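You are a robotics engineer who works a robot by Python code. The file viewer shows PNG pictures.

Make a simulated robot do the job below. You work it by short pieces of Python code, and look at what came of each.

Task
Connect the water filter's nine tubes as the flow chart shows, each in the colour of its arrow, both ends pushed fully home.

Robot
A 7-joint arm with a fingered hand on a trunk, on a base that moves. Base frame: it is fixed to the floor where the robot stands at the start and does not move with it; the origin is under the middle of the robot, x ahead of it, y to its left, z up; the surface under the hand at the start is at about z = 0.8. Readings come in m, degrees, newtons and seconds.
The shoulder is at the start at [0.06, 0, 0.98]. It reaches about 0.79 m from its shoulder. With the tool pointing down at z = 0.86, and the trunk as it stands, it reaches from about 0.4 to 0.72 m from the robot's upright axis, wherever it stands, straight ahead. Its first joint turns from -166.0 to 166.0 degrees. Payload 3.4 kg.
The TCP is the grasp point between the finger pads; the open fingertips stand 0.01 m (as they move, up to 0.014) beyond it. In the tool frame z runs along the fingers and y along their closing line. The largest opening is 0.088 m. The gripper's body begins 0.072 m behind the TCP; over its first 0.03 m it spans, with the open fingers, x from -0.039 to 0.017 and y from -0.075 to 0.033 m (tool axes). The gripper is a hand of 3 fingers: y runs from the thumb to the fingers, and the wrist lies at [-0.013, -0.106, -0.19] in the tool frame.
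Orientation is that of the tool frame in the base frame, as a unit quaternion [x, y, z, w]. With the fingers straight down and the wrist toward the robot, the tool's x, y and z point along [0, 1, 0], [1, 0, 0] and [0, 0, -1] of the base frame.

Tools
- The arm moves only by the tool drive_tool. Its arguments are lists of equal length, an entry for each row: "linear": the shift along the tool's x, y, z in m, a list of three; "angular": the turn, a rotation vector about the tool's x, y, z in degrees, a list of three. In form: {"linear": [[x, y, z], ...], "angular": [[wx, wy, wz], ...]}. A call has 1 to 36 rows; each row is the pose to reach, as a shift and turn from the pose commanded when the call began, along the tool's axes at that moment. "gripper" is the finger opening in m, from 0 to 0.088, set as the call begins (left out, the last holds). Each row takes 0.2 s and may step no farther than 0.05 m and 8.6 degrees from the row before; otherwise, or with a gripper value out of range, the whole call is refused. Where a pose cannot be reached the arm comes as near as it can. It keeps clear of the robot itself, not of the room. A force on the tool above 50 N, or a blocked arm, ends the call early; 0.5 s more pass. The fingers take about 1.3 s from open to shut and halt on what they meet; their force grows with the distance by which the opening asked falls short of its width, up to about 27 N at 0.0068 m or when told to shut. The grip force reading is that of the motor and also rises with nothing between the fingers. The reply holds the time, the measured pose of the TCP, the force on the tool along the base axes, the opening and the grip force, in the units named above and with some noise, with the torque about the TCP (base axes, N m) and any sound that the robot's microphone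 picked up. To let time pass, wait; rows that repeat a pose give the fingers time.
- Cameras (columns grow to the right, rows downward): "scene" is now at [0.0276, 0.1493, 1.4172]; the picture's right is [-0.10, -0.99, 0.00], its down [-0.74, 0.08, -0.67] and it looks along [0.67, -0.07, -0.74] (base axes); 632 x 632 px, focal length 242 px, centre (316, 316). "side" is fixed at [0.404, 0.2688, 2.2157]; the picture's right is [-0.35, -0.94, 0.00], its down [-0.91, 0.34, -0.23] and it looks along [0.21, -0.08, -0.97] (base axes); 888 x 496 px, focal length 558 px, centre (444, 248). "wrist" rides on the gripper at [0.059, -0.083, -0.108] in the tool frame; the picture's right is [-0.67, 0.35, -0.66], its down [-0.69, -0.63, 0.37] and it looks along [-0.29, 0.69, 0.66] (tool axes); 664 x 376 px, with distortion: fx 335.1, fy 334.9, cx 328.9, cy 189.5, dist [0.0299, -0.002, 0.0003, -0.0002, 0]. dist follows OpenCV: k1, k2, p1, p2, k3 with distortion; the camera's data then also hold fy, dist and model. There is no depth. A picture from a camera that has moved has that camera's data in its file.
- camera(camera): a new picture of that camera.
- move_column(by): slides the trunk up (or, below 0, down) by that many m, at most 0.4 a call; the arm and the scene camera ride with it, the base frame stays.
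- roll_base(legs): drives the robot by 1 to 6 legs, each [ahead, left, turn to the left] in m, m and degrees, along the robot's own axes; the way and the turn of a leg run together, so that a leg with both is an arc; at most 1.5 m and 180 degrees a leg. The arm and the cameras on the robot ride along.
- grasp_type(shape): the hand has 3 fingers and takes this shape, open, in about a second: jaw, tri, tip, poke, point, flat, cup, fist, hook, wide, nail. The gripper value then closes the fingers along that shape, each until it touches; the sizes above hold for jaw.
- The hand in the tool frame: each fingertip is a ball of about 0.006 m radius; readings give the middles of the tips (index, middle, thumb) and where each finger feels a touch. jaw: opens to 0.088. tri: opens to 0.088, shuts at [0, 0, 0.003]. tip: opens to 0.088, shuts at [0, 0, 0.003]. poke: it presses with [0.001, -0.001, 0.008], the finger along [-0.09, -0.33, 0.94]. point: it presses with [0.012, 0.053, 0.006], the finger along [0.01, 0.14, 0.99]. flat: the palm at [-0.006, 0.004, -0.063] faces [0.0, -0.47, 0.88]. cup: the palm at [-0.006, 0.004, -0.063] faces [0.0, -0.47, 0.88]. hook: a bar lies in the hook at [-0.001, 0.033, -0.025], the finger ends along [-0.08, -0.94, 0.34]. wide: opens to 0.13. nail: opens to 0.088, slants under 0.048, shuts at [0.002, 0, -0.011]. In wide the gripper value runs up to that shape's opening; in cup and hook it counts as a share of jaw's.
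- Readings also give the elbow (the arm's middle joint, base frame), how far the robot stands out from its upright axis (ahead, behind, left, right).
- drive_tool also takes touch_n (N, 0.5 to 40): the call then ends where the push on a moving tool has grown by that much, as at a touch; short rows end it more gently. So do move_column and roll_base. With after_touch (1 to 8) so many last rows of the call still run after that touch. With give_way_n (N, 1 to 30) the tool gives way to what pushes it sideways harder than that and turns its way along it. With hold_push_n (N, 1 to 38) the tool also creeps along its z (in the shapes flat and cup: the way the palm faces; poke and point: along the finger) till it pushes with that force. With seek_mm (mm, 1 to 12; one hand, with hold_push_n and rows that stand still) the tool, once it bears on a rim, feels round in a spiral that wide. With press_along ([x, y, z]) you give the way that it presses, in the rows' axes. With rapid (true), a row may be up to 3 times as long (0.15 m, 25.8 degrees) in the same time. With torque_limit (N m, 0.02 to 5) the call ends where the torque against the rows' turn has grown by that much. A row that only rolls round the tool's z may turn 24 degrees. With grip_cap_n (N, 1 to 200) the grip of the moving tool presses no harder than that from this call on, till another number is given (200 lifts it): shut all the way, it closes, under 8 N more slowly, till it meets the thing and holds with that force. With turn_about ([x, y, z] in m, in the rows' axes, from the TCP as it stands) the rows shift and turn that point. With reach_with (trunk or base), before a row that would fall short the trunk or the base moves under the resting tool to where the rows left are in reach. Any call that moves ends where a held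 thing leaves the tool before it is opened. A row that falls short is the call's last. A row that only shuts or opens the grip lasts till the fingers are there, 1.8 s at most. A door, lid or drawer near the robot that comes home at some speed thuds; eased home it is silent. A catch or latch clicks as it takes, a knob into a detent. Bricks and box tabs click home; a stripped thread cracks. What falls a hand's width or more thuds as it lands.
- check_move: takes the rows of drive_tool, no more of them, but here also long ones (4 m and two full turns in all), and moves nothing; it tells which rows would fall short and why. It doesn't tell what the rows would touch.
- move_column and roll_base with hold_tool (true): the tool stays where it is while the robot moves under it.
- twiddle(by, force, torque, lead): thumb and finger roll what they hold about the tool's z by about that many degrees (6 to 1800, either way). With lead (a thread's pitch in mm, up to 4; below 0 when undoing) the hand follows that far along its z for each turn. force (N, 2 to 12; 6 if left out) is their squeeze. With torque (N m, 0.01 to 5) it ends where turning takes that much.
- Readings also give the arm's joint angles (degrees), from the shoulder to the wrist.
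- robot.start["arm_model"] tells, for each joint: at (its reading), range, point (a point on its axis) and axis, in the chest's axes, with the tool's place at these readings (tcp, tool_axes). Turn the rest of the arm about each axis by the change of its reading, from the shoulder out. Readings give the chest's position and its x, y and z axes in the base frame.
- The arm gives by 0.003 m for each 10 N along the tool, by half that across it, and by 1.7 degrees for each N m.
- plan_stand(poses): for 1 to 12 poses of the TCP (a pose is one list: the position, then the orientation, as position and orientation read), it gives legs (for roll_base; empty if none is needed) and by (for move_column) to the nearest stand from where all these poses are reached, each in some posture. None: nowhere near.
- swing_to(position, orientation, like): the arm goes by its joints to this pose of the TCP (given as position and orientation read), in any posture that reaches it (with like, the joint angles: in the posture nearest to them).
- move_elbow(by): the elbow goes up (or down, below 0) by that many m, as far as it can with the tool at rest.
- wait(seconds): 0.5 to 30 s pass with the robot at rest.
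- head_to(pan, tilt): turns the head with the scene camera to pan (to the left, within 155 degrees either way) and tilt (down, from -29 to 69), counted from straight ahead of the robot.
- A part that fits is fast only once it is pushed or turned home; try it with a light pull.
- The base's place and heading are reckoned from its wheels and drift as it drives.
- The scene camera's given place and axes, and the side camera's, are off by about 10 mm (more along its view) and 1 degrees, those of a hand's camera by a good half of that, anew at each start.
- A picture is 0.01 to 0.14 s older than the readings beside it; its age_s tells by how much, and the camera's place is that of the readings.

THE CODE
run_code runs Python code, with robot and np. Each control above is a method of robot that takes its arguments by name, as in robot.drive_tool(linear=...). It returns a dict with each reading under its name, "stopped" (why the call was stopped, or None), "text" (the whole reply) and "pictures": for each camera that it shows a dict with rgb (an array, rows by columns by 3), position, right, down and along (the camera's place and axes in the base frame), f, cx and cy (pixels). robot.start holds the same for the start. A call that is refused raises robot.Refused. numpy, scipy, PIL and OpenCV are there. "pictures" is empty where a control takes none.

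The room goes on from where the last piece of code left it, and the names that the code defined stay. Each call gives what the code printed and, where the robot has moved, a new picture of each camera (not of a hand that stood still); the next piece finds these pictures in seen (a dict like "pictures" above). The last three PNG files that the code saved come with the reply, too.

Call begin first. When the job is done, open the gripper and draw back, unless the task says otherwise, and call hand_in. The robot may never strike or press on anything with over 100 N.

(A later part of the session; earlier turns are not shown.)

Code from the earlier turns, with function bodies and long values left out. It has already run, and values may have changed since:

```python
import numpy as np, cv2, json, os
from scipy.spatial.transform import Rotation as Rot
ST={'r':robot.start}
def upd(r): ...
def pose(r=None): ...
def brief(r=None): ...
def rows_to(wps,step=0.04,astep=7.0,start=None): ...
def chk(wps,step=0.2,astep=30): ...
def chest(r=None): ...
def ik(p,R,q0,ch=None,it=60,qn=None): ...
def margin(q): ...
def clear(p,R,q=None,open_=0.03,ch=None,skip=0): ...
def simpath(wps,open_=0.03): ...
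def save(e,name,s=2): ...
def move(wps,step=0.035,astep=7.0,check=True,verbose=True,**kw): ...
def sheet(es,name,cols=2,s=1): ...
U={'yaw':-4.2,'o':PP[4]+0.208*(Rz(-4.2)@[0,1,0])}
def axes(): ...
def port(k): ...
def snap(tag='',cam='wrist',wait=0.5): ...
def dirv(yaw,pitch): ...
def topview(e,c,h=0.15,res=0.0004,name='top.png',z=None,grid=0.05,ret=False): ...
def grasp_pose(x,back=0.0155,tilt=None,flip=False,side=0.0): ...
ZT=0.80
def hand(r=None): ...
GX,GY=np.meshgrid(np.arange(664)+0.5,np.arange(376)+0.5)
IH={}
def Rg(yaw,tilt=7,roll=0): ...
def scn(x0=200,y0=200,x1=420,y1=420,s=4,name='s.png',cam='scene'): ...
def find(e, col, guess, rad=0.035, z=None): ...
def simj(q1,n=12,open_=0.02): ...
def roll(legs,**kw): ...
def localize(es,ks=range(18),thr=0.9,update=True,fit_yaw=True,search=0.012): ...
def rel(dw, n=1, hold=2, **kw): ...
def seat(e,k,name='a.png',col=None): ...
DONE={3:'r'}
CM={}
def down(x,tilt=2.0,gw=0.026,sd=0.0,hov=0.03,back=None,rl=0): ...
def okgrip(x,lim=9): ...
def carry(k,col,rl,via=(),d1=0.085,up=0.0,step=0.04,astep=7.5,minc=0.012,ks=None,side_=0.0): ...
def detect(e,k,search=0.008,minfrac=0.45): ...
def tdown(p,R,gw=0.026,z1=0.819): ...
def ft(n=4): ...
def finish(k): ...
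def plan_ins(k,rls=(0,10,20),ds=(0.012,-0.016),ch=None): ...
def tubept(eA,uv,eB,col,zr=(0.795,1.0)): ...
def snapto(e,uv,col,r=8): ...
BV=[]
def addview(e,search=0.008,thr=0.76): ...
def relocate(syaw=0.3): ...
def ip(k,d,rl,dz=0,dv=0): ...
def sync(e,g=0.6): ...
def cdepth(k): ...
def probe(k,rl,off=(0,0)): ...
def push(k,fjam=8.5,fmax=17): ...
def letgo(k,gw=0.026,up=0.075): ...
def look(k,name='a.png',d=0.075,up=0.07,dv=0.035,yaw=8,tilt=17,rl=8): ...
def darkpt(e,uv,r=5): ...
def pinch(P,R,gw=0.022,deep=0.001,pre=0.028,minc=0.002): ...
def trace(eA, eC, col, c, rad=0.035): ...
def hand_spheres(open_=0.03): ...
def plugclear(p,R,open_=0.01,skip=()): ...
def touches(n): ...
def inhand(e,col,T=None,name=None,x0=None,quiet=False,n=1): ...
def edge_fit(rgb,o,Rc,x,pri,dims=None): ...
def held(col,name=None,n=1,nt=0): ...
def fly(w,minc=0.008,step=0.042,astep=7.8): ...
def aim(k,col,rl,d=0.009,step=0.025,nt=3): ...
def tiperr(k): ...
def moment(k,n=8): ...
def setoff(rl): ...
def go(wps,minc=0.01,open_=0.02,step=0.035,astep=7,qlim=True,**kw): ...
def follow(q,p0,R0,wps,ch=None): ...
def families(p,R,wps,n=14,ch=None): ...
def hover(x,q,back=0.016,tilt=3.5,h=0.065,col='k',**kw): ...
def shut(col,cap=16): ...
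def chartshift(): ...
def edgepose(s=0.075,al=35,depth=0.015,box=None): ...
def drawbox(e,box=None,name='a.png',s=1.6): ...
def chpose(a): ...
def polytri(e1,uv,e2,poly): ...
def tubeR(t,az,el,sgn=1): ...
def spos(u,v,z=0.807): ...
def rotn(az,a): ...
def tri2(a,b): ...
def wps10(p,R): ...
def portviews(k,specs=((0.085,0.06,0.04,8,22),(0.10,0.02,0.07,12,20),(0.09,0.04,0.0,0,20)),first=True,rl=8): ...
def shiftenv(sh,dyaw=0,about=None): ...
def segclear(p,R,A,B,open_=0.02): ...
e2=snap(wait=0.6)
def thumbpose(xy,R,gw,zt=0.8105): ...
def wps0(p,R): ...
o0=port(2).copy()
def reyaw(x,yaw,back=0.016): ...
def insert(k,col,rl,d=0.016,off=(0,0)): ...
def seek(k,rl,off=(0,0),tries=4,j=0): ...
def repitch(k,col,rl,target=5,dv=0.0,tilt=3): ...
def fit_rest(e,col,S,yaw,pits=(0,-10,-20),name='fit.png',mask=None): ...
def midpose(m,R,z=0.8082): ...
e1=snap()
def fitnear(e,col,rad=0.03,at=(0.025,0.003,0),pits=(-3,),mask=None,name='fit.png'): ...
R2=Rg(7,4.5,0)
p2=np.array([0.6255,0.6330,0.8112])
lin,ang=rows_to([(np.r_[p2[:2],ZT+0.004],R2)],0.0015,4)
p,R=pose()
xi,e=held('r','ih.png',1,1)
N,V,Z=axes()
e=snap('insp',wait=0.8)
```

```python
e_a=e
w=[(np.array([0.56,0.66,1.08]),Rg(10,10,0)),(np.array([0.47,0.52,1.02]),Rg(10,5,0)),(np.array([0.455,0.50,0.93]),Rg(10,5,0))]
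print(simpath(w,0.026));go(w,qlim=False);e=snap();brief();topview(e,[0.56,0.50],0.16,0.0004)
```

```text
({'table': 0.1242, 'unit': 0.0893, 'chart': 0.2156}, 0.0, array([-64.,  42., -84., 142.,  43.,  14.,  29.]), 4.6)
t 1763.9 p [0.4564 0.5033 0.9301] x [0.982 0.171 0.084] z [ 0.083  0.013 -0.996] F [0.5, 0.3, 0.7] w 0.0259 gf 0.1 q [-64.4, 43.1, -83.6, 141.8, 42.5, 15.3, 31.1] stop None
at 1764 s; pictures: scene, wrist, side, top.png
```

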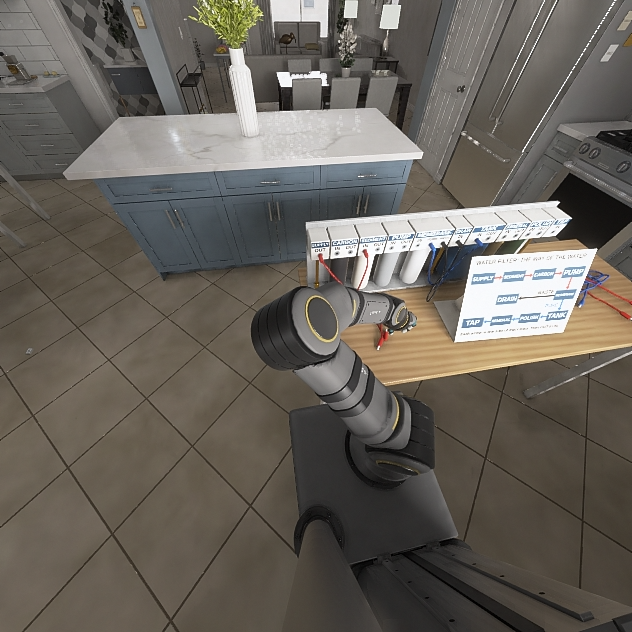

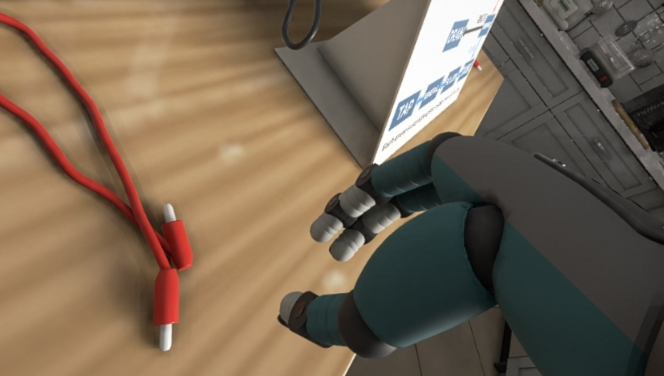

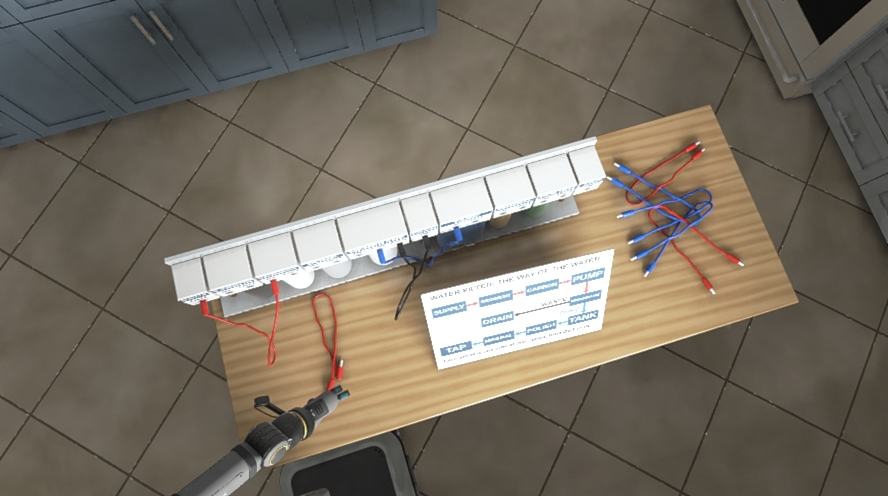

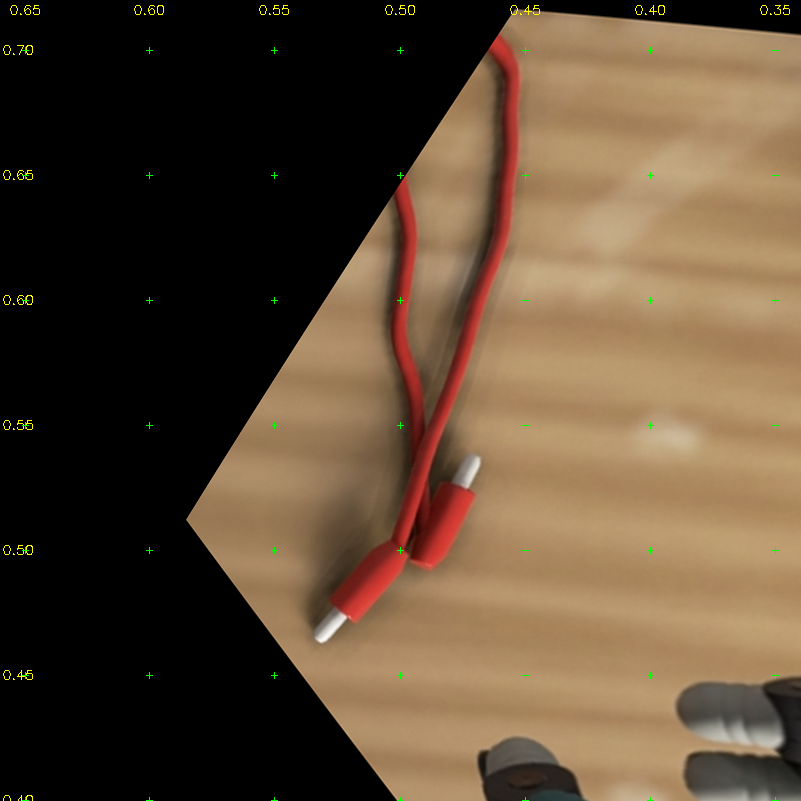

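```python
eA=e
w=[(np.array([0.45,0.58,0.93]),Rg(30,10,0))]
print(simpath(w,0.026));go(w,qlim=False);e1=snap()
w=[(np.array([0.47,0.62,0.90]),Rg(15,25,0))]
print(simpath(w,0.026));go(w,qlim=False);e2=snap();sheet([e1,e2],'a.png',2);brief()
```

```text
({'table': 0.1235, 'unit': 0.2323, 'chart': 0.2362}, 0.0375, array([-76.,  28., -85., 145.,  16.,   8.,  44.]), 2.0)
UNSAFE ({'table': 0.1235, 'unit': 0.2323, 'chart': 0.2391}, 0.0375, array([-76.,  28., -85., 145.,  16.,   8.,  44.]), 2.0)
Traceback (most recent call last):
  File "code318", line 3, in <module>
    print(simpath(w,0.026));go(w,qlim=False);e1=snap()
                            ~~^^^^^^^^^^^^^^
  File "code177", line 2, in go
    safe(wps,minc,open_,qlim);r=move(wps,step=step,astep=astep,verbose=False,**kw);assert not r['stopped'],r['stopped'];return r
    ~~~~^^^^^^^^^^^^^^^^^^^^^
  File "code100", line 5, in safe
    assert ok
           ^^
AssertionError
at 1764 s; pictures: none, as the robot has not moved
```

```python
w=[(np.array([0.50,0.55,0.99]),Rg(20,18,0))]
print(simpath(w,0.026));go(w,qlim=False);e1=snap()
w=[(np.array([0.53,0.66,0.97]),Rg(15,20,0))]
print(simpath(w,0.026));go(w,qlim=False);e2=snap();sheet([e1,e2],'a.png',2);brief()
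```

```text
({'table': 0.1388, 'unit': 0.2118, 'chart': 0.2297}, 0.0, array([ -88.,   31., -105.,  145.,   42.,   11.,   26.]), 2.4)
({'table': 0.1621, 'unit': 0.1891, 'chart': 0.2803}, 0.0, array([-97.,  58., -91., 138.,  51.,  28.,  54.]), 2.1)
t 1768.1 p [0.529  0.659  0.9697] x [0.907 0.247 0.341] z [ 0.331  0.084 -0.94 ] F [1.0, -0.6, 0.2] w 0.0259 gf 0.1 q [-97.2, 59.1, -91.9, 138.5, 51.8, 28.4, 52.7] stop None
at 1768 s; pictures: scene, wrist, side, a.png
```

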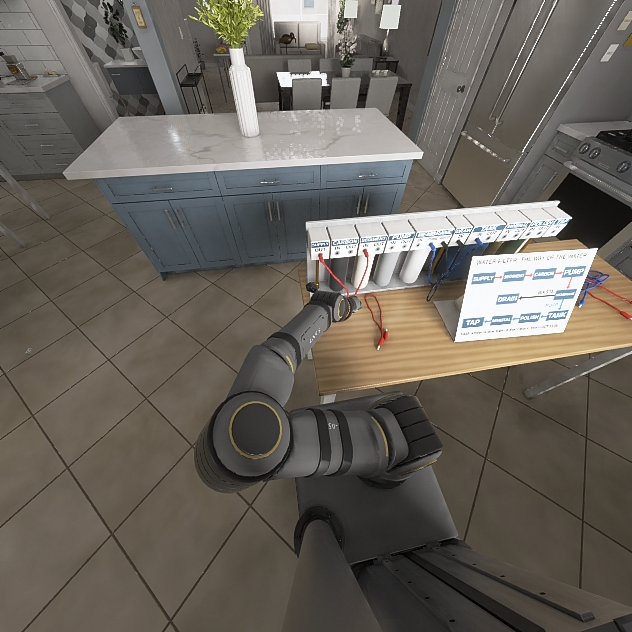

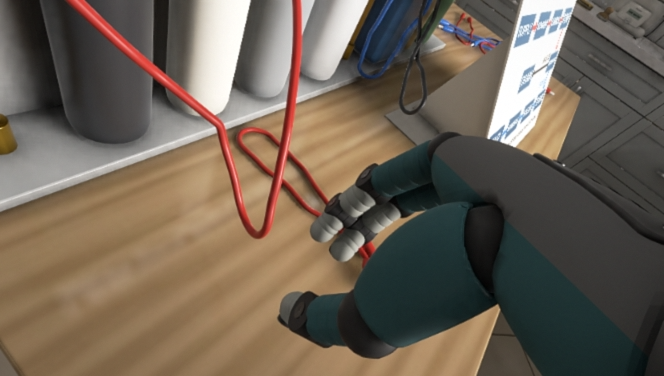

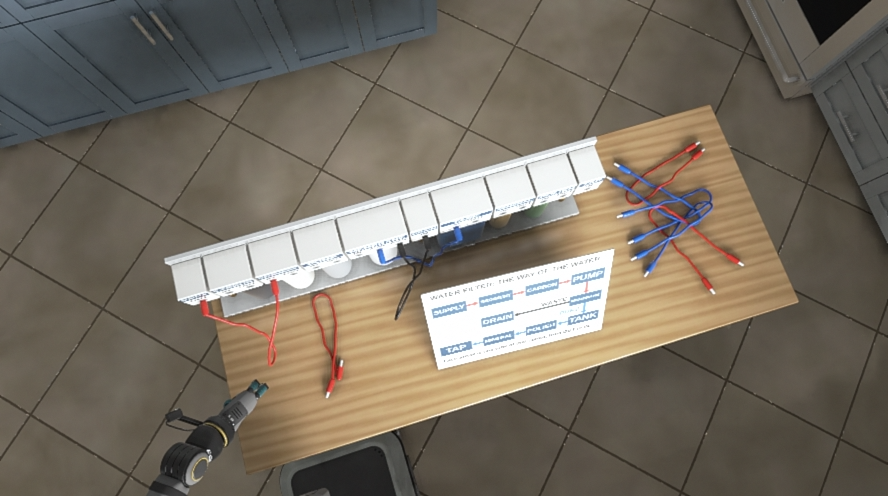

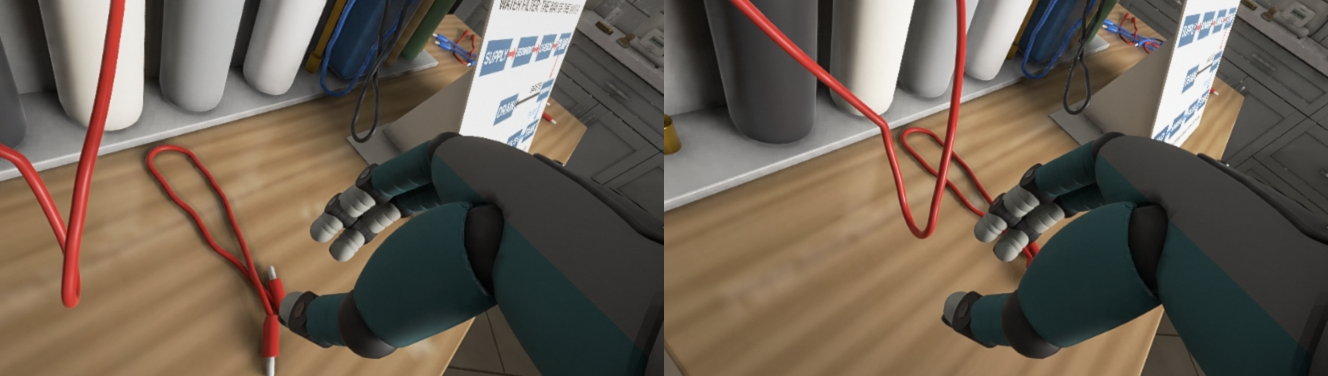

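```python
print('tip',polytri(e1,(70,302),e2,[(245,225),(252,234),(259,235),(266,228)]))
print('right leg',polytri(e1,(98,120),e2,[(297,0),(295,80),(283,160),(268,220)]))
print('right leg',polytri(e1,(116,10),e2,[(297,0),(295,80),(283,160),(268,220)]))
print('left kink',polytri(e1,(18,158),e2,[(150,65),(220,125),(232,170)]))
print(port(3),port(4),port(1))
```

```text
tip (array([0.5782, 0.6153, 0.8828]), np.float64(0.0))
right leg (array([0.6167, 0.5762, 0.9724]), np.float64(0.3))
right leg (array([0.6514, 0.5482, 1.0024]), np.float64(0.3))
left kink (array([0.6442, 0.6024, 0.9283]), np.float64(0.4))
[0.7306 0.5276 1.0219] [0.7282 0.4817 1.0219] [0.7358 0.6232 1.0219]
at 1768 s; pictures: none, as the robot has not moved
```

```python
b=find(eA,'r',[0.478,0.52],rad=0.015);print(b);x=fit_rest(eA,'r',b[1:3],b[3],pits=(-3,-15))
IH['S']=np.array([0.016,-0.001,0.004]);IH['a']=np.array([0.998,0,0.06]);setoff(10)
p,R=grasp_pose(np.r_[x[:4],0],0.0155,3.5)
wA=[(p+[0,0,0.015],R),(np.array([0.50,0.50,0.825]),Rg(100,3,0)),(np.array([0.50,0.48,0.83]),Rg(60,3,0)),(np.array([0.55,0.44,0.94]),Rg(20,3,4)),ip(4,0.07,10,0.0,-0.02),ip(4,0.02,10),ip(4,-0.02,10)]
qs=families(p,R,wA)
```

```text
(1.8754068613052368, np.float64(0.4755), np.float64(0.524), 138)
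  [  0.4758   0.5243   0.8081 141.0425  -8.9947] -> [  0.4757   0.5239   0.8068 140.5826 -10.2661] res 0.15 w 0.90 c 11.4 low 0.1
  [  0.4758   0.5242   0.8081 141.4145 -10.43  ] -> [  0.4757   0.5239   0.8068 140.5815 -10.2573] res 0.15 w 0.90 c 11.4 low 0.1
in hand S [ 12.1 -17.7 125.6] yaw -131.3 pitch 7.1
9.0 [101.  93.  73. 108. -64.  54. -59.] -> [  34.   75.   86.   42. -105.   99.   96.] minq6 19 step 14
21.2 [  43.   47.    2.  108.   52.   47. -138.] -> [  7.  55. -10.  42. 162. -76. -97.] minq6 -76 step 13
21.6 [  22.   50.  -22.  108.   70.   59. -146.] -> [  7.  55. -10.  42. 162. -76. -97.] minq6 -76 step 13
21.9 [   7.   56.  -39.  108.   82.   70. -149.] -> [  7.  55. -10.  42. 162. -76. -97.] minq6 -76 step 13
at 1768 s; pictures: fit.png
```

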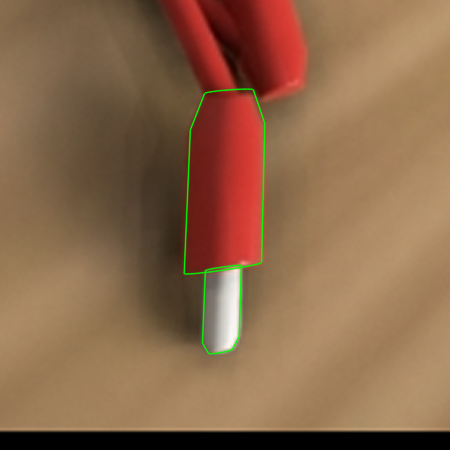

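```python
def fam2(p,R,wps,show=6,ch=None,open_=0.02):
    out=[];cp,cR=ch or chest();d=cR.T@(np.array(p)-cp);az=-np.degrees(np.arctan2(d[1],d[0]-0.06))
    for s in(-60,-30,0,30,60):
        for q5,q6,q7 in((0,30,0),(-60,30,100),(60,30,-100),(-130,30,130),(130,30,-130),(0,-30,0),(-60,-30,30),(60,-30,-30),(-110,-40,30),(110,-40,0),(60,40,60),(-60,40,-60)):
            q,e=ik(p,R,[az+0.7*s,40,s,110,q5,q6,q7],ch,it=40)
            if e>1e-3 or margin(q)<6 or any(np.abs(q-o[1]).max()<18 for o in out): continue
            qs,em=follow(q,np.array(p),R,wps,ch)
            lin,ang=rows_to(wps,0.025,5,start=(np.array(p),R));cl=9
            for l,a,qq in list(zip(lin,ang,qs[1:]))[::3]:
                cl=min(cl,clear(p+R@l,R@Rot.from_rotvec(np.radians(a)).as_matrix(),qq,open_,ch)['chart'])
            cl=min(cl,clear(p,R,q,open_,ch)['chart'])
            mm=min(margin(a) for a in qs)
            c=np.abs(np.diff(qs,axis=0)).max()*0.2+abs(qs[-1][2])/50+(50 if em>0.002 else 0)+5*max(0,1-mm/20)+abs(q[2])/80+(3 if qs[-1][5]<0 else 0)+(20 if cl<0.01 else 0)
            out.append((c,q,qs,mm,cl,em))
    out.sort(key=lambda t:t[0])
    for c,q,qs,mm,cl,em in out[:show]: print('%.1f'%c,q.round(0),'->',qs[-1].round(0),'step %.0f marg %.0f chart %.3f em %.4f'%(np.abs(np.diff(qs,axis=0)).max(),mm,cl,em))
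    return [o[1] for o in out]
qs=fam2(p,R,wA,8)
```

```text
4.8 [  11.   54.  -34.  108. -101.  -67.   31.] -> [  2.  56. -25.  42.  -5.  75.  79.] step 13 marg 15 chart 0.134 em 0.0002
5.0 [  27.   48.  -16.  108. -114.  -56.   35.] -> [ -5.  61. -45.  42.  14.  75.  73.] step 13 marg 15 chart 0.134 em 0.0001
5.2 [  46.   47.    5.  108. -130.  -45.   44.] -> [-10.  66. -64.  42.  32.  78.  67.] step 13 marg 15 chart 0.134 em 0.0001
5.7 [  62.   50.   23.  108. -149.  -38.   56.] -> [ 34.  71.  78.  42. -96.  96.  96.] step 13 marg 15 chart 0.134 em 0.0002
7.5 [100.  91.  72. 108. -62.  52. -60.] -> [  34.   73.   83.   42. -101.   98.   96.] step 18 marg 15 chart 0.134 em 0.0002
8.2 [ 85.  64.  49. 108. -14.  35. -91.] -> [ 25.  58.  36.  42. 123. -83. -87.] step 13 marg 15 chart 0.134 em 0.0001
8.5 [  74.   55.   36.  108.   12.   35. -110.] -> [ 31.  65.  60.  42. 101. -90. -84.] step 13 marg 15 chart 0.134 em 0.0001
8.7 [  63.   50.   24.  108.   30.   38. -124.] -> [ 34.  71.  77.  42.  85. -96. -84.] step 13 marg 15 chart 0.134 em 0.0002
at 1768 s; pictures: none, as the robot has not moved
```

```python
w=[(np.array([0.56,0.58,1.09]),Rg(8,18,6))];print(simpath(w,0.026));go(w,qlim=False)
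roll([[0,-0.055,0]])
o0=port(4).copy();es=portviews(4,specs=((0.085,0.07,0.0,8,22),(0.10,0.03,-0.02,12,20),(0.09,0.05,-0.04,0,20)));print(port(4)-o0);shiftenv(port(4)-o0)
```

```text
({'table': 0.1816, 'unit': 0.1577, 'chart': 0.2969}, 0.0, array([ -79.,   50., -108.,  118.,   39.,   50.,   47.]), 10.5)
roll stop: None None
chest [0.104  0.6255 1.1106] hdg -2.33
UNSAFE ({'table': 0.2801, 'unit': 0.0714, 'chart': 0.2042}, 0.0, array([-55.,  49., -91.,  98.,  43.,  51.,  52.]), 33.3)
Traceback (most recent call last):
  File "code323", line 3, in <module>
    o0=port(4).copy();es=portviews(4,specs=((0.085,0.07,0.0,8,22),(0.10,0.03,-0.02,12,20),(0.09,0.05,-0.04,0,20)));print(port(4)-o0);shiftenv(port(4)-o0)
                         ~~~~~~~~~^^^^^^^^^^^^^^^^^^^^^^^^^^^^^^^^^^^^^^^^^^^^^^^^^^^^^^^^^^^^^^^^^^^^^^^^^^^^^^^^
  File "code241", line 5, in portviews
    go((port(k)-N*d+Z*up+V*dv,Rg(U['yaw']+yw,tl,rl)),minc=0.006,open_=0.026);e=snap('p',wait=0.7);out.append(e)
    ~~^^^^^^^^^^^^^^^^^^^^^^^^^^^^^^^^^^^^^^^^^^^^^^^^^^^^^^^^^^^^^^^^^^^^^^
  File "code177", line 2, in go
    safe(wps,minc,open_,qlim);r=move(wps,step=step,astep=astep,verbose=False,**kw);assert not r['stopped'],r['stopped'];return r
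    ~~~~^^^^^^^^^^^^^^^^^^^^^
  File "code100", line 5, in safe
    assert ok
           ^^
AssertionError
at 1772 s; pictures: scene, wrist, side
```

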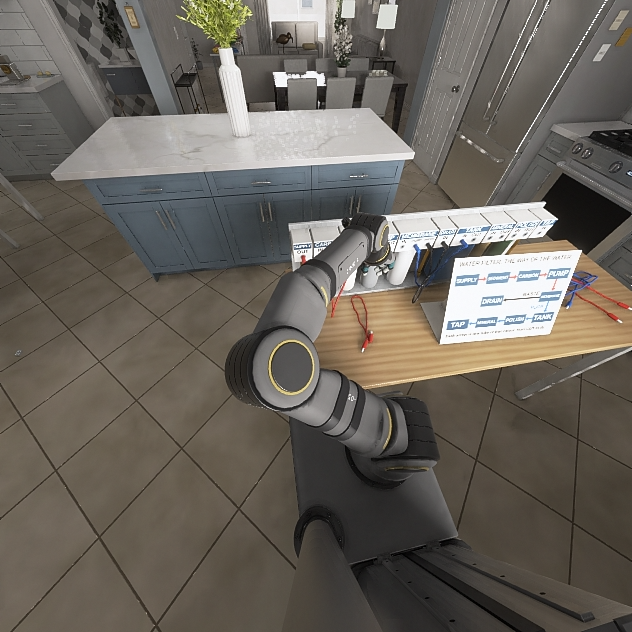

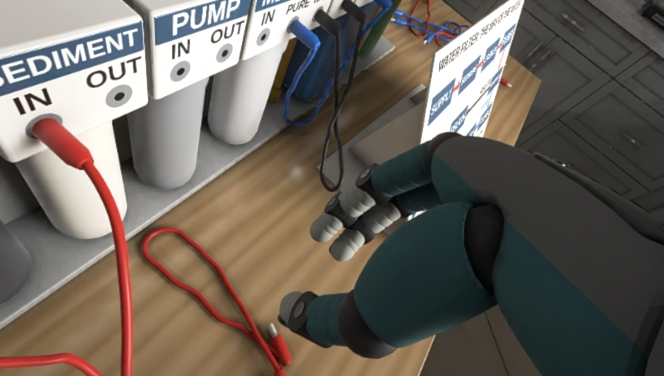

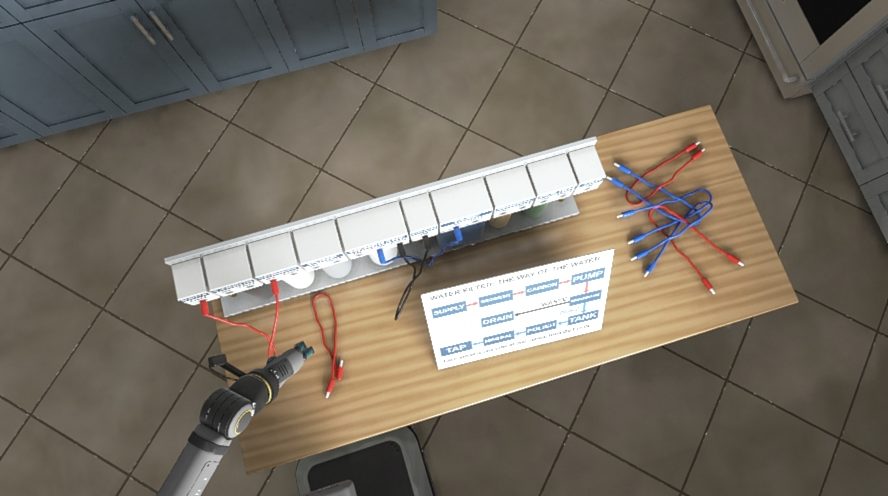

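```python
def portviews(k,specs=((0.085,0.06,0.04,8,22),(0.10,0.02,0.07,12,20),(0.09,0.04,0.0,0,20)),first=True,rl=8):
    N,V,Z=axes();out=[]
    if first: BV.clear()
    for i,(d,up,dv,yw,tl) in enumerate(specs):
        go((port(k)-N*d+Z*up+V*dv,Rg(U['yaw']+yw,tl,rl)),minc=0.006,open_=0.026,qlim=False);e=snap('p',wait=0.7);out.append(e)
        if i==0 and first: localize([e],ks=[j for j in range(18) if j not in DONE],thr=0.78,fit_yaw=False)
        print(addview(e))
    if BV: relocate()
    sheet(out,'a.png',2);return out
o0=port(4).copy();es=portviews(4,specs=((0.085,0.07,0.03,8,22),(0.08,0.04,0.0,5,20),(0.085,0.06,0.09,4,20)));print(port(4)-o0);shiftenv(port(4)-o0)
```

```text
ports seen [2, 4, 5, 6, 7]
shift mm/deg [-0.17 -0.52 -1.19  0.  ] sd [0.13 0.12 0.24 0.02] rms px 0.06
[2, 4, 5, 6, 7]
[4, 5, 6, 7]
[1, 2, 4, 5, 6]
reloc 3 views shift [ 0.05  0.56 -0.3  -0.03] sd [0.37 0.45 0.37 0.04] px 0.10 last dv [-0.2 -0.4 -0.2]
[-0.0001  0.     -0.0006]
at 1777 s; pictures: scene, wrist, side, a.png
```

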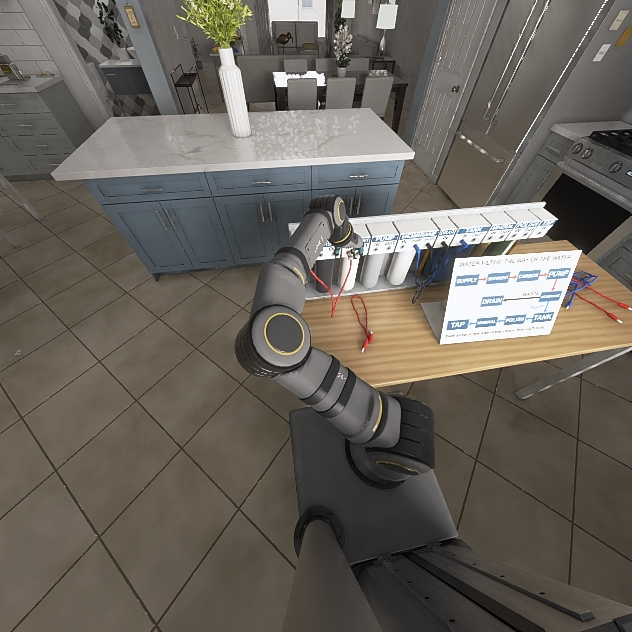

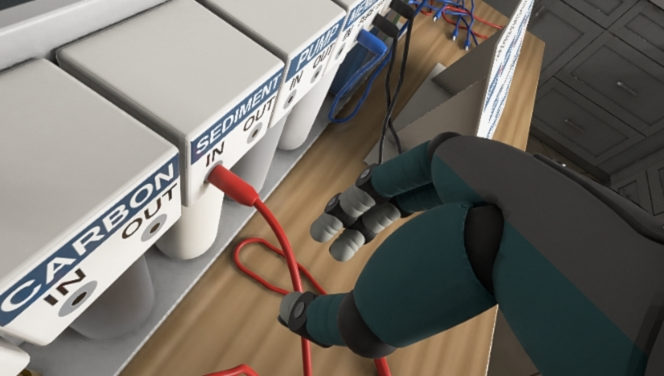

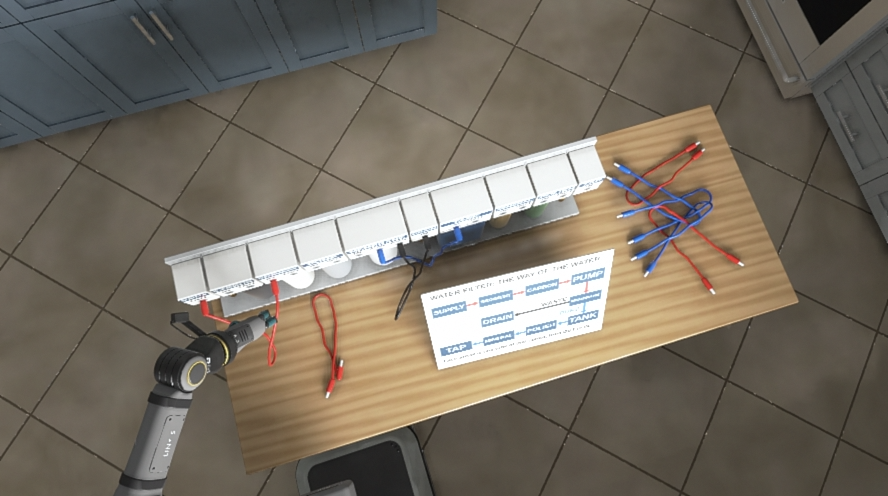

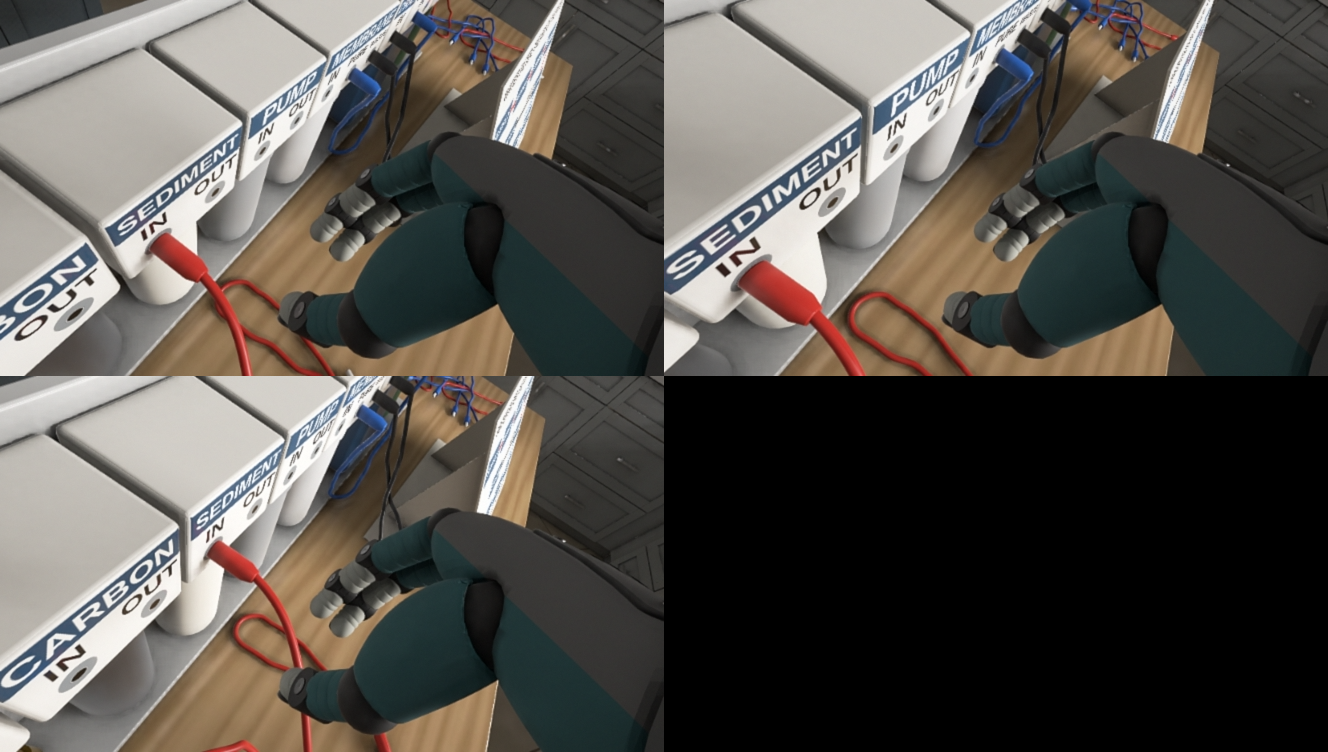

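```python
p,R=grasp_pose(np.r_[x[:4],0],0.0155,-4)
qs=fam2(p,R,wA,4)
go((np.array([0.56,0.48,1.06]),Rg(10,10,4)),qlim=False)
ph=p+[0,0,0.06];qh=ik(ph,R,qs[0])[0];print(qh.round(0),simj(qh,20,0.026)[0])
m,ps_,Rs_=simj(qh,20,0.026);print(np.array(ps_).round(3)[::3])
```

```text
6.4 [ -2.  49. -37. 123. -85. -61.  19.] -> [-13.  57. -44.  48.  10.  75.  79.] step 11 marg 9 chart 0.147 em 0.0001
6.5 [ 16.  42. -19. 123. -94. -49.  19.] -> [-18.  63. -61.  48.  27.  77.  73.] step 11 marg 9 chart 0.147 em 0.0001
7.1 [  40.   41.    5.  123. -107.  -35.   22.] -> [-21.  70. -77.  48.  44.  80.  67.] step 14 marg 9 chart 0.147 em 0.0001
9.7 [  80.   56.   47.  123.   -1.   16. -102.] -> [ 28.  62.  58.  48. 105. -91. -76.] step 11 marg 9 chart 0.147 em 0.0001
[ -7.  37. -44. 126. -95. -61.  28.] {'table': 0.0645, 'unit': 0.1127, 'chart': 0.0611}
[[0.558 0.481 1.059]
 [0.538 0.395 1.046]
 [0.538 0.343 1.033]
 [0.552 0.328 1.001]
 [0.563 0.352 0.952]
 [0.551 0.41  0.901]
 [0.508 0.488 0.872]]
at 1778 s; pictures: scene, wrist, side
```

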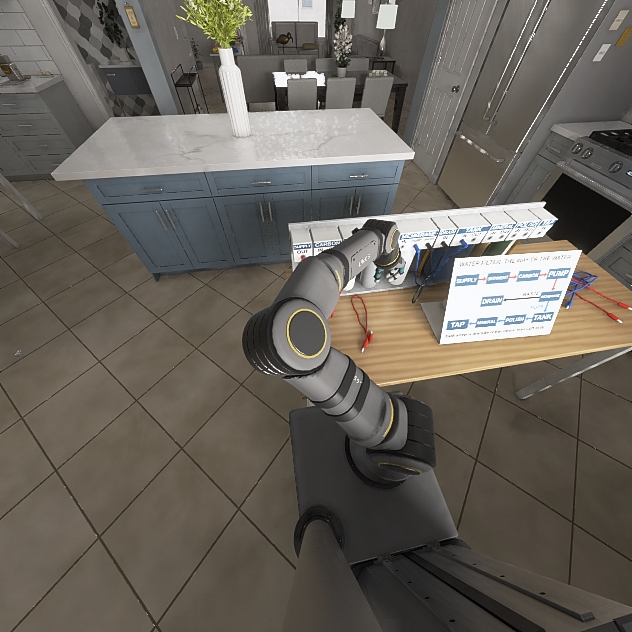

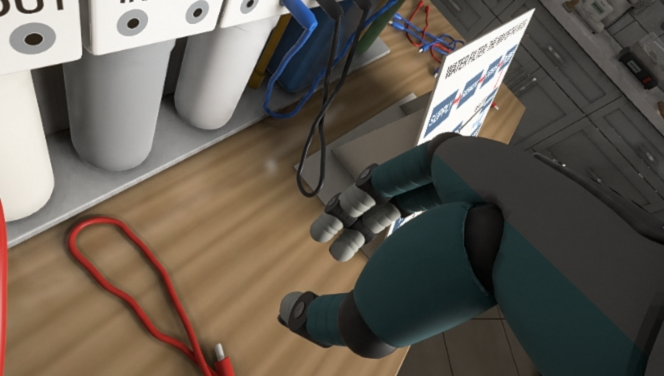

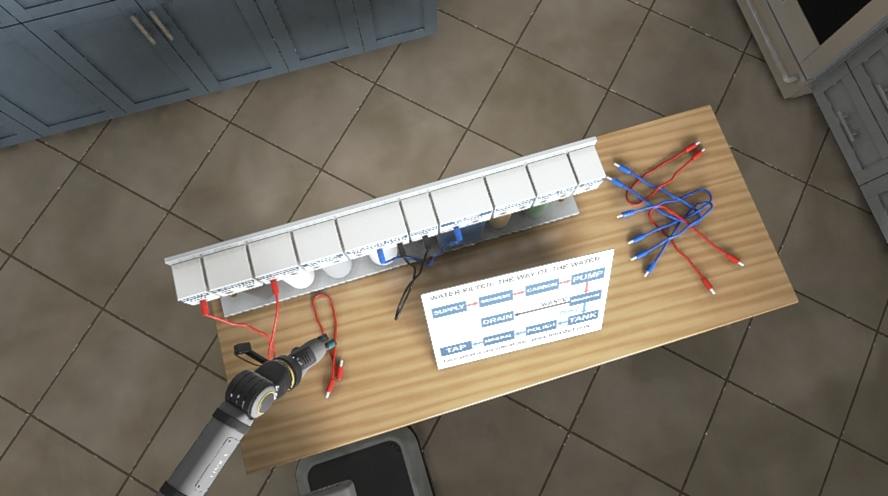

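```python
w=[(np.array([0.55,0.44,0.95]),Rg(20,3,4)),(np.array([0.52,0.47,0.88]),Rg(60,0,0)),(np.array([0.505,0.495,0.87]),Rg(100,-2,0)),(ph,R)]
print(simpath(w,0.026),chk(w)[:100]);go(w,qlim=False);e=snap();brief()
x=fit_rest(e,'r',x[:2],x[3],pits=(-10,));save(e,'a.png',2)
```

```text
({'table': 0.0644, 'unit': 0.1321, 'chart': 0.1438}, 0.0002, array([  63.,   32.,   30.,  126., -133.,  -30.,   46.]), 10.3) every row is in reach
fingertips at the last pose, as now bent (base frame): [[0.497, 0.529, 0.866],
t 1783.7 p [0.4883 0.5104 0.8691] x [-0.771  0.633 -0.071] z [ 0.053 -0.047 -0.997] F [0.5, 0.2, 0.2] w 0.0259 gf 0.0 q [102.4, 77.4, 75.7, 125.5, -63.0, 39.8, -47.9] stop None
  [  0.475    0.5246   0.8078 142.7838  -8.2608] -> [  0.4758   0.5248   0.8065 140.5292 -13.2371] res 0.14 w 0.96 c 8.1 low -0.1
in hand S [23.2  4.  60.7] yaw 0.1 pitch 9.1
at 1784 s; pictures: scene, wrist, side, fit.png, a.png
```

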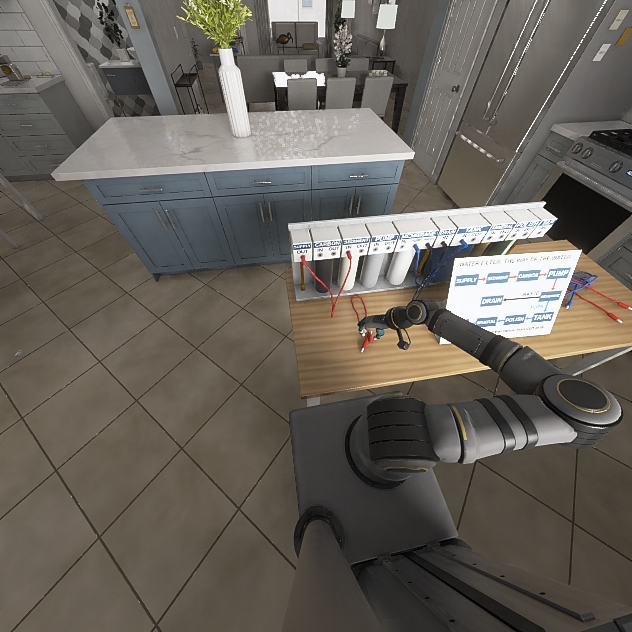

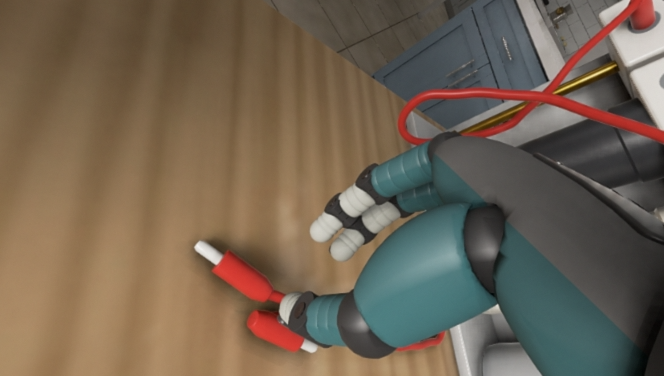

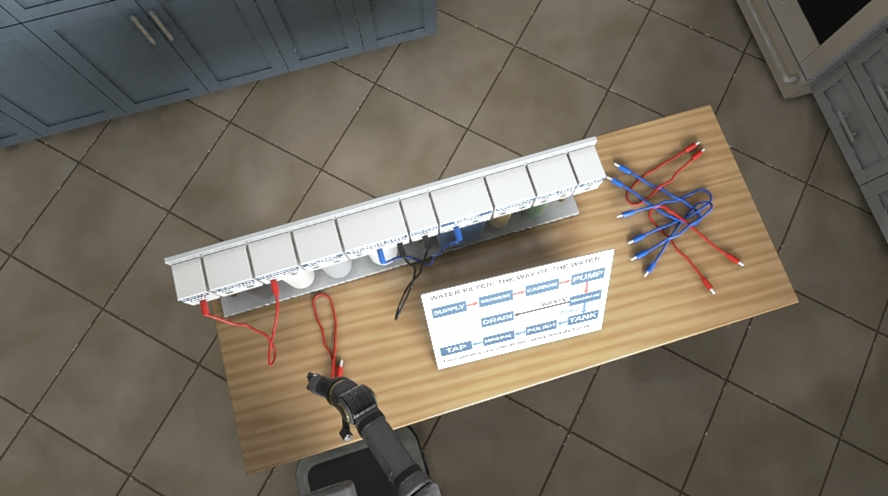

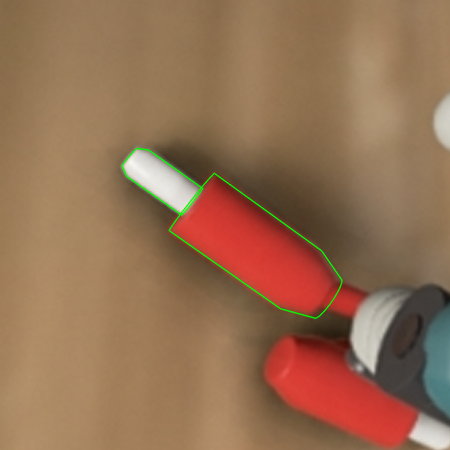

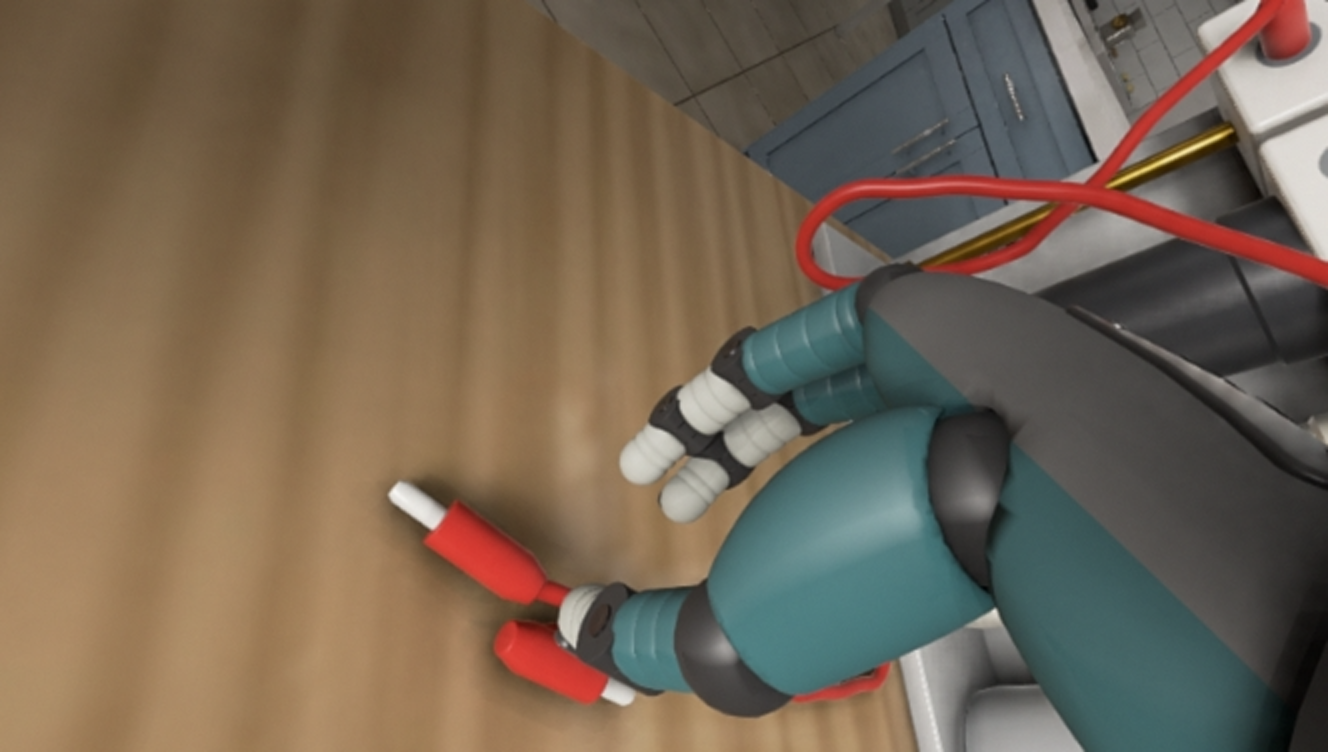

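```python
def match(x,rp=5,back=0.0155,z0=0.0032,y0=0.0):
    R2=Rg(x[3],x[4]+rp,0);c=x[:3]-dirv(x[3],x[4])*back
    return c-R2@np.array([0,y0,z0]),R2
p2,R2=match(x);print(p2,clear(*pose(),np.array(ST['r']['joint angles'])))
w=[(p2+[0,0,0.025],R2),(p2+[0,0,0.003],R2)];print(simpath(w,0.024))
move(w,gripper=0.024,step=0.02);move((p2,R2),verbose=False,check=False);hand()
e=snap();x=fit_rest(e,'r',x[:2],x[3],pits=(-10,),mask=GX<352)
```

```text
[0.4871 0.5155 0.8133] {'table': 0.0637, 'unit': 0.2004, 'chart': 0.1712}
({'table': 0.0106, 'unit': 0.2042, 'chart': 0.1714}, 0.0, array([ 99.,  78.,  65., 127., -74.,  28., -45.]), 18.7)
t 1785.0 p [0.4873 0.5159 0.8182] x [-0.765  0.628 -0.139] z [ 0.109 -0.086 -0.99 ] F [-0.1, -0.3, 0.3] w 0.0244 gf 0.0 q [99.7, 79.2, 65.4, 126.5, -74.5, 28.9, -45.3] stop None
w 0.0244 gf 0.1 tips [[0.0054, 0.017, 0.0029], [-0.0089, 0.0188, 0.0036], [0.0003, -0.0182, 0.0032]] touch None stop None snd []
  [  0.4746   0.5242   0.8078 148.7962  -1.1551] -> [  0.4762   0.5243   0.8064 140.8986 -11.5918] res 0.29 w 0.96 c 16.9 low -0.2
in hand S [15.4  0.3  3.6] yaw -0.2 pitch 3.3
at 1787 s; pictures: scene, wrist, side, fit.png
```

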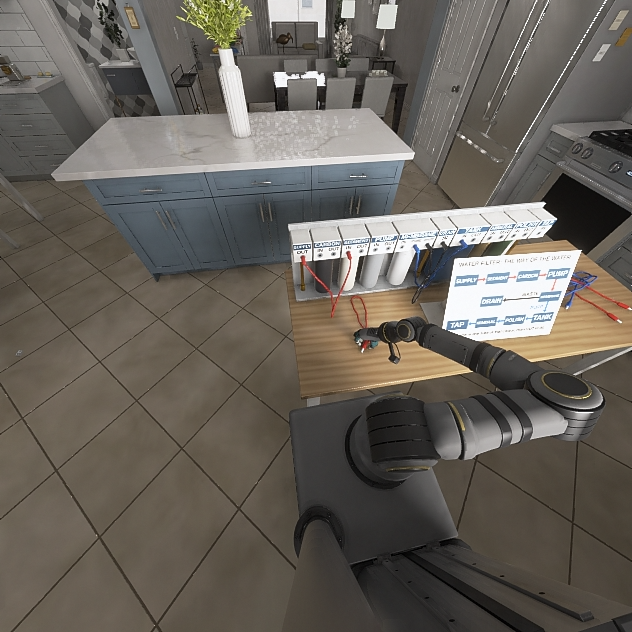

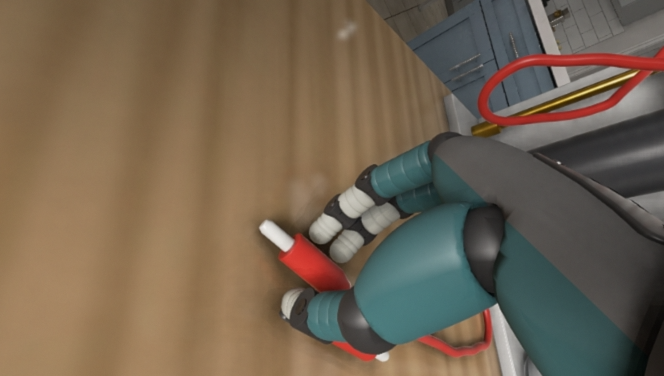

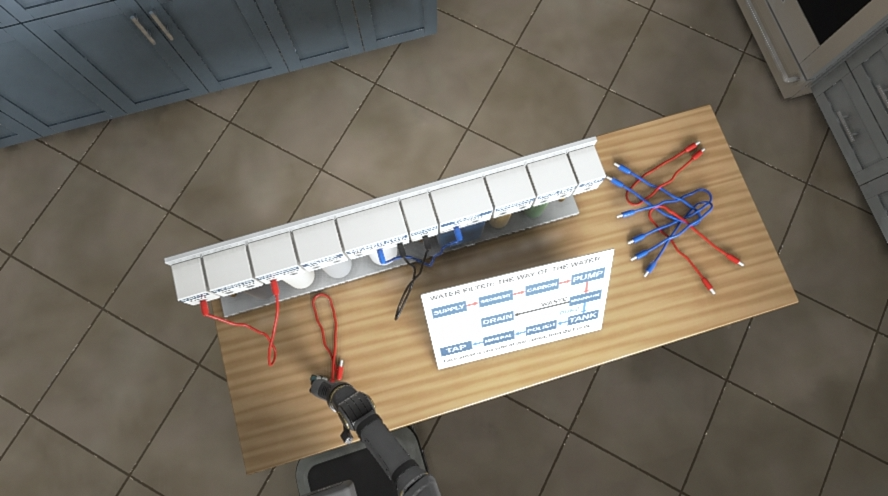

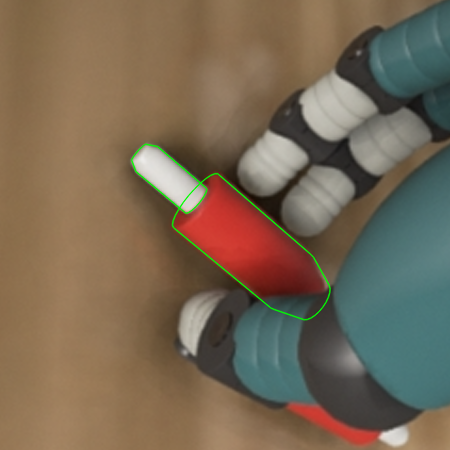

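```python
xi=shut('r');hand()
if okgrip(xi):
    p,R=pose();setoff(10)
    w1=[(p+[0,0,0.018],R),(np.array([0.50,0.50,0.835]),Rg(100,0,0)),(np.array([0.505,0.48,0.84]),Rg(62,2,0))]
    w2=[(np.array([0.55,0.44,0.94]),Rg(20,3,4)),ip(4,0.07,10,0.0,-0.02),ip(4,0.02,10)]
    qs,em=follow(np.array(ST['r']['joint angles']),p,R,w1+w2);print(qs.round(0)[::3],em)
    fly(w1);xi,e=held('r','ih.png',1,1);brief()
```

```text
ih tip [30.1  1.5  4. ] yaw 2.5 pitch 2.9 z0 2.5 Sx 15.2 ty 0.3 y0 0.0 zt 2.6 res 0.28 w 0.98
w 0.0094 gf 15.8 tips [[0.0036, 0.0101, 0.0029], [-0.0102, 0.0107, 0.003], [-0.0004, -0.0096, 0.0022]] touch [[0.0043, 0.0071, 0.0028], [-0.0101, 0.0073, 0.0032], [0.0003, -0.0073, 0.002]] stop None snd []
[[  99.   79.   64.  126.  -76.   28.  -44.]
 [  99.   73.   66.  129.  -77.   24.  -31.]
 [  94.   61.   60.  131.  -91.   12.    2.]
 [  97.   68.   64.  133. -114.   22.   33.]
 [ 101.   76.   68.  135. -127.   35.   52.]
 [ 101.   81.   70.  137. -135.   48.   67.]
 [  99.   85.   71.  138. -139.   61.   81.]
 [  94.   85.   79.  134. -130.   73.   90.]
 [  88.   84.   86.  128. -123.   84.   98.]
 [  82.   83.   92.  120. -116.   94.  106.]
 [  68.   80.   97.  102. -107.  104.  112.]
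 [  53.   77.   98.   82. -105.  108.  113.]] 0.00011762216587956564
({'table': 0.0254, 'unit': 0.1864, 'chart': 0.1754}, 0.0002, array([  99.,   85.,   71.,  138., -138.,   61.,   81.]), 9.3)
  ih tip [30.2 -0.7  1.7] yaw -1.5 pitch -2.1 z0 2.8 Sx 15.2 ty 3.3 y0 0.3 zt 3.0 res 0.25 w 0.89
t 1795.3 p [0.5042 0.4834 0.8384] x [0.471 0.881 0.039] z [ 0.023  0.032 -0.999] F [0.7, 0.6, 0.0] w 0.0088 gf 16.4 q [99.1, 86.0, 71.3, 138.0, -139.1, 61.3, 81.0] stop None
at 1796 s; pictures: scene, wrist, side, ih.png
```

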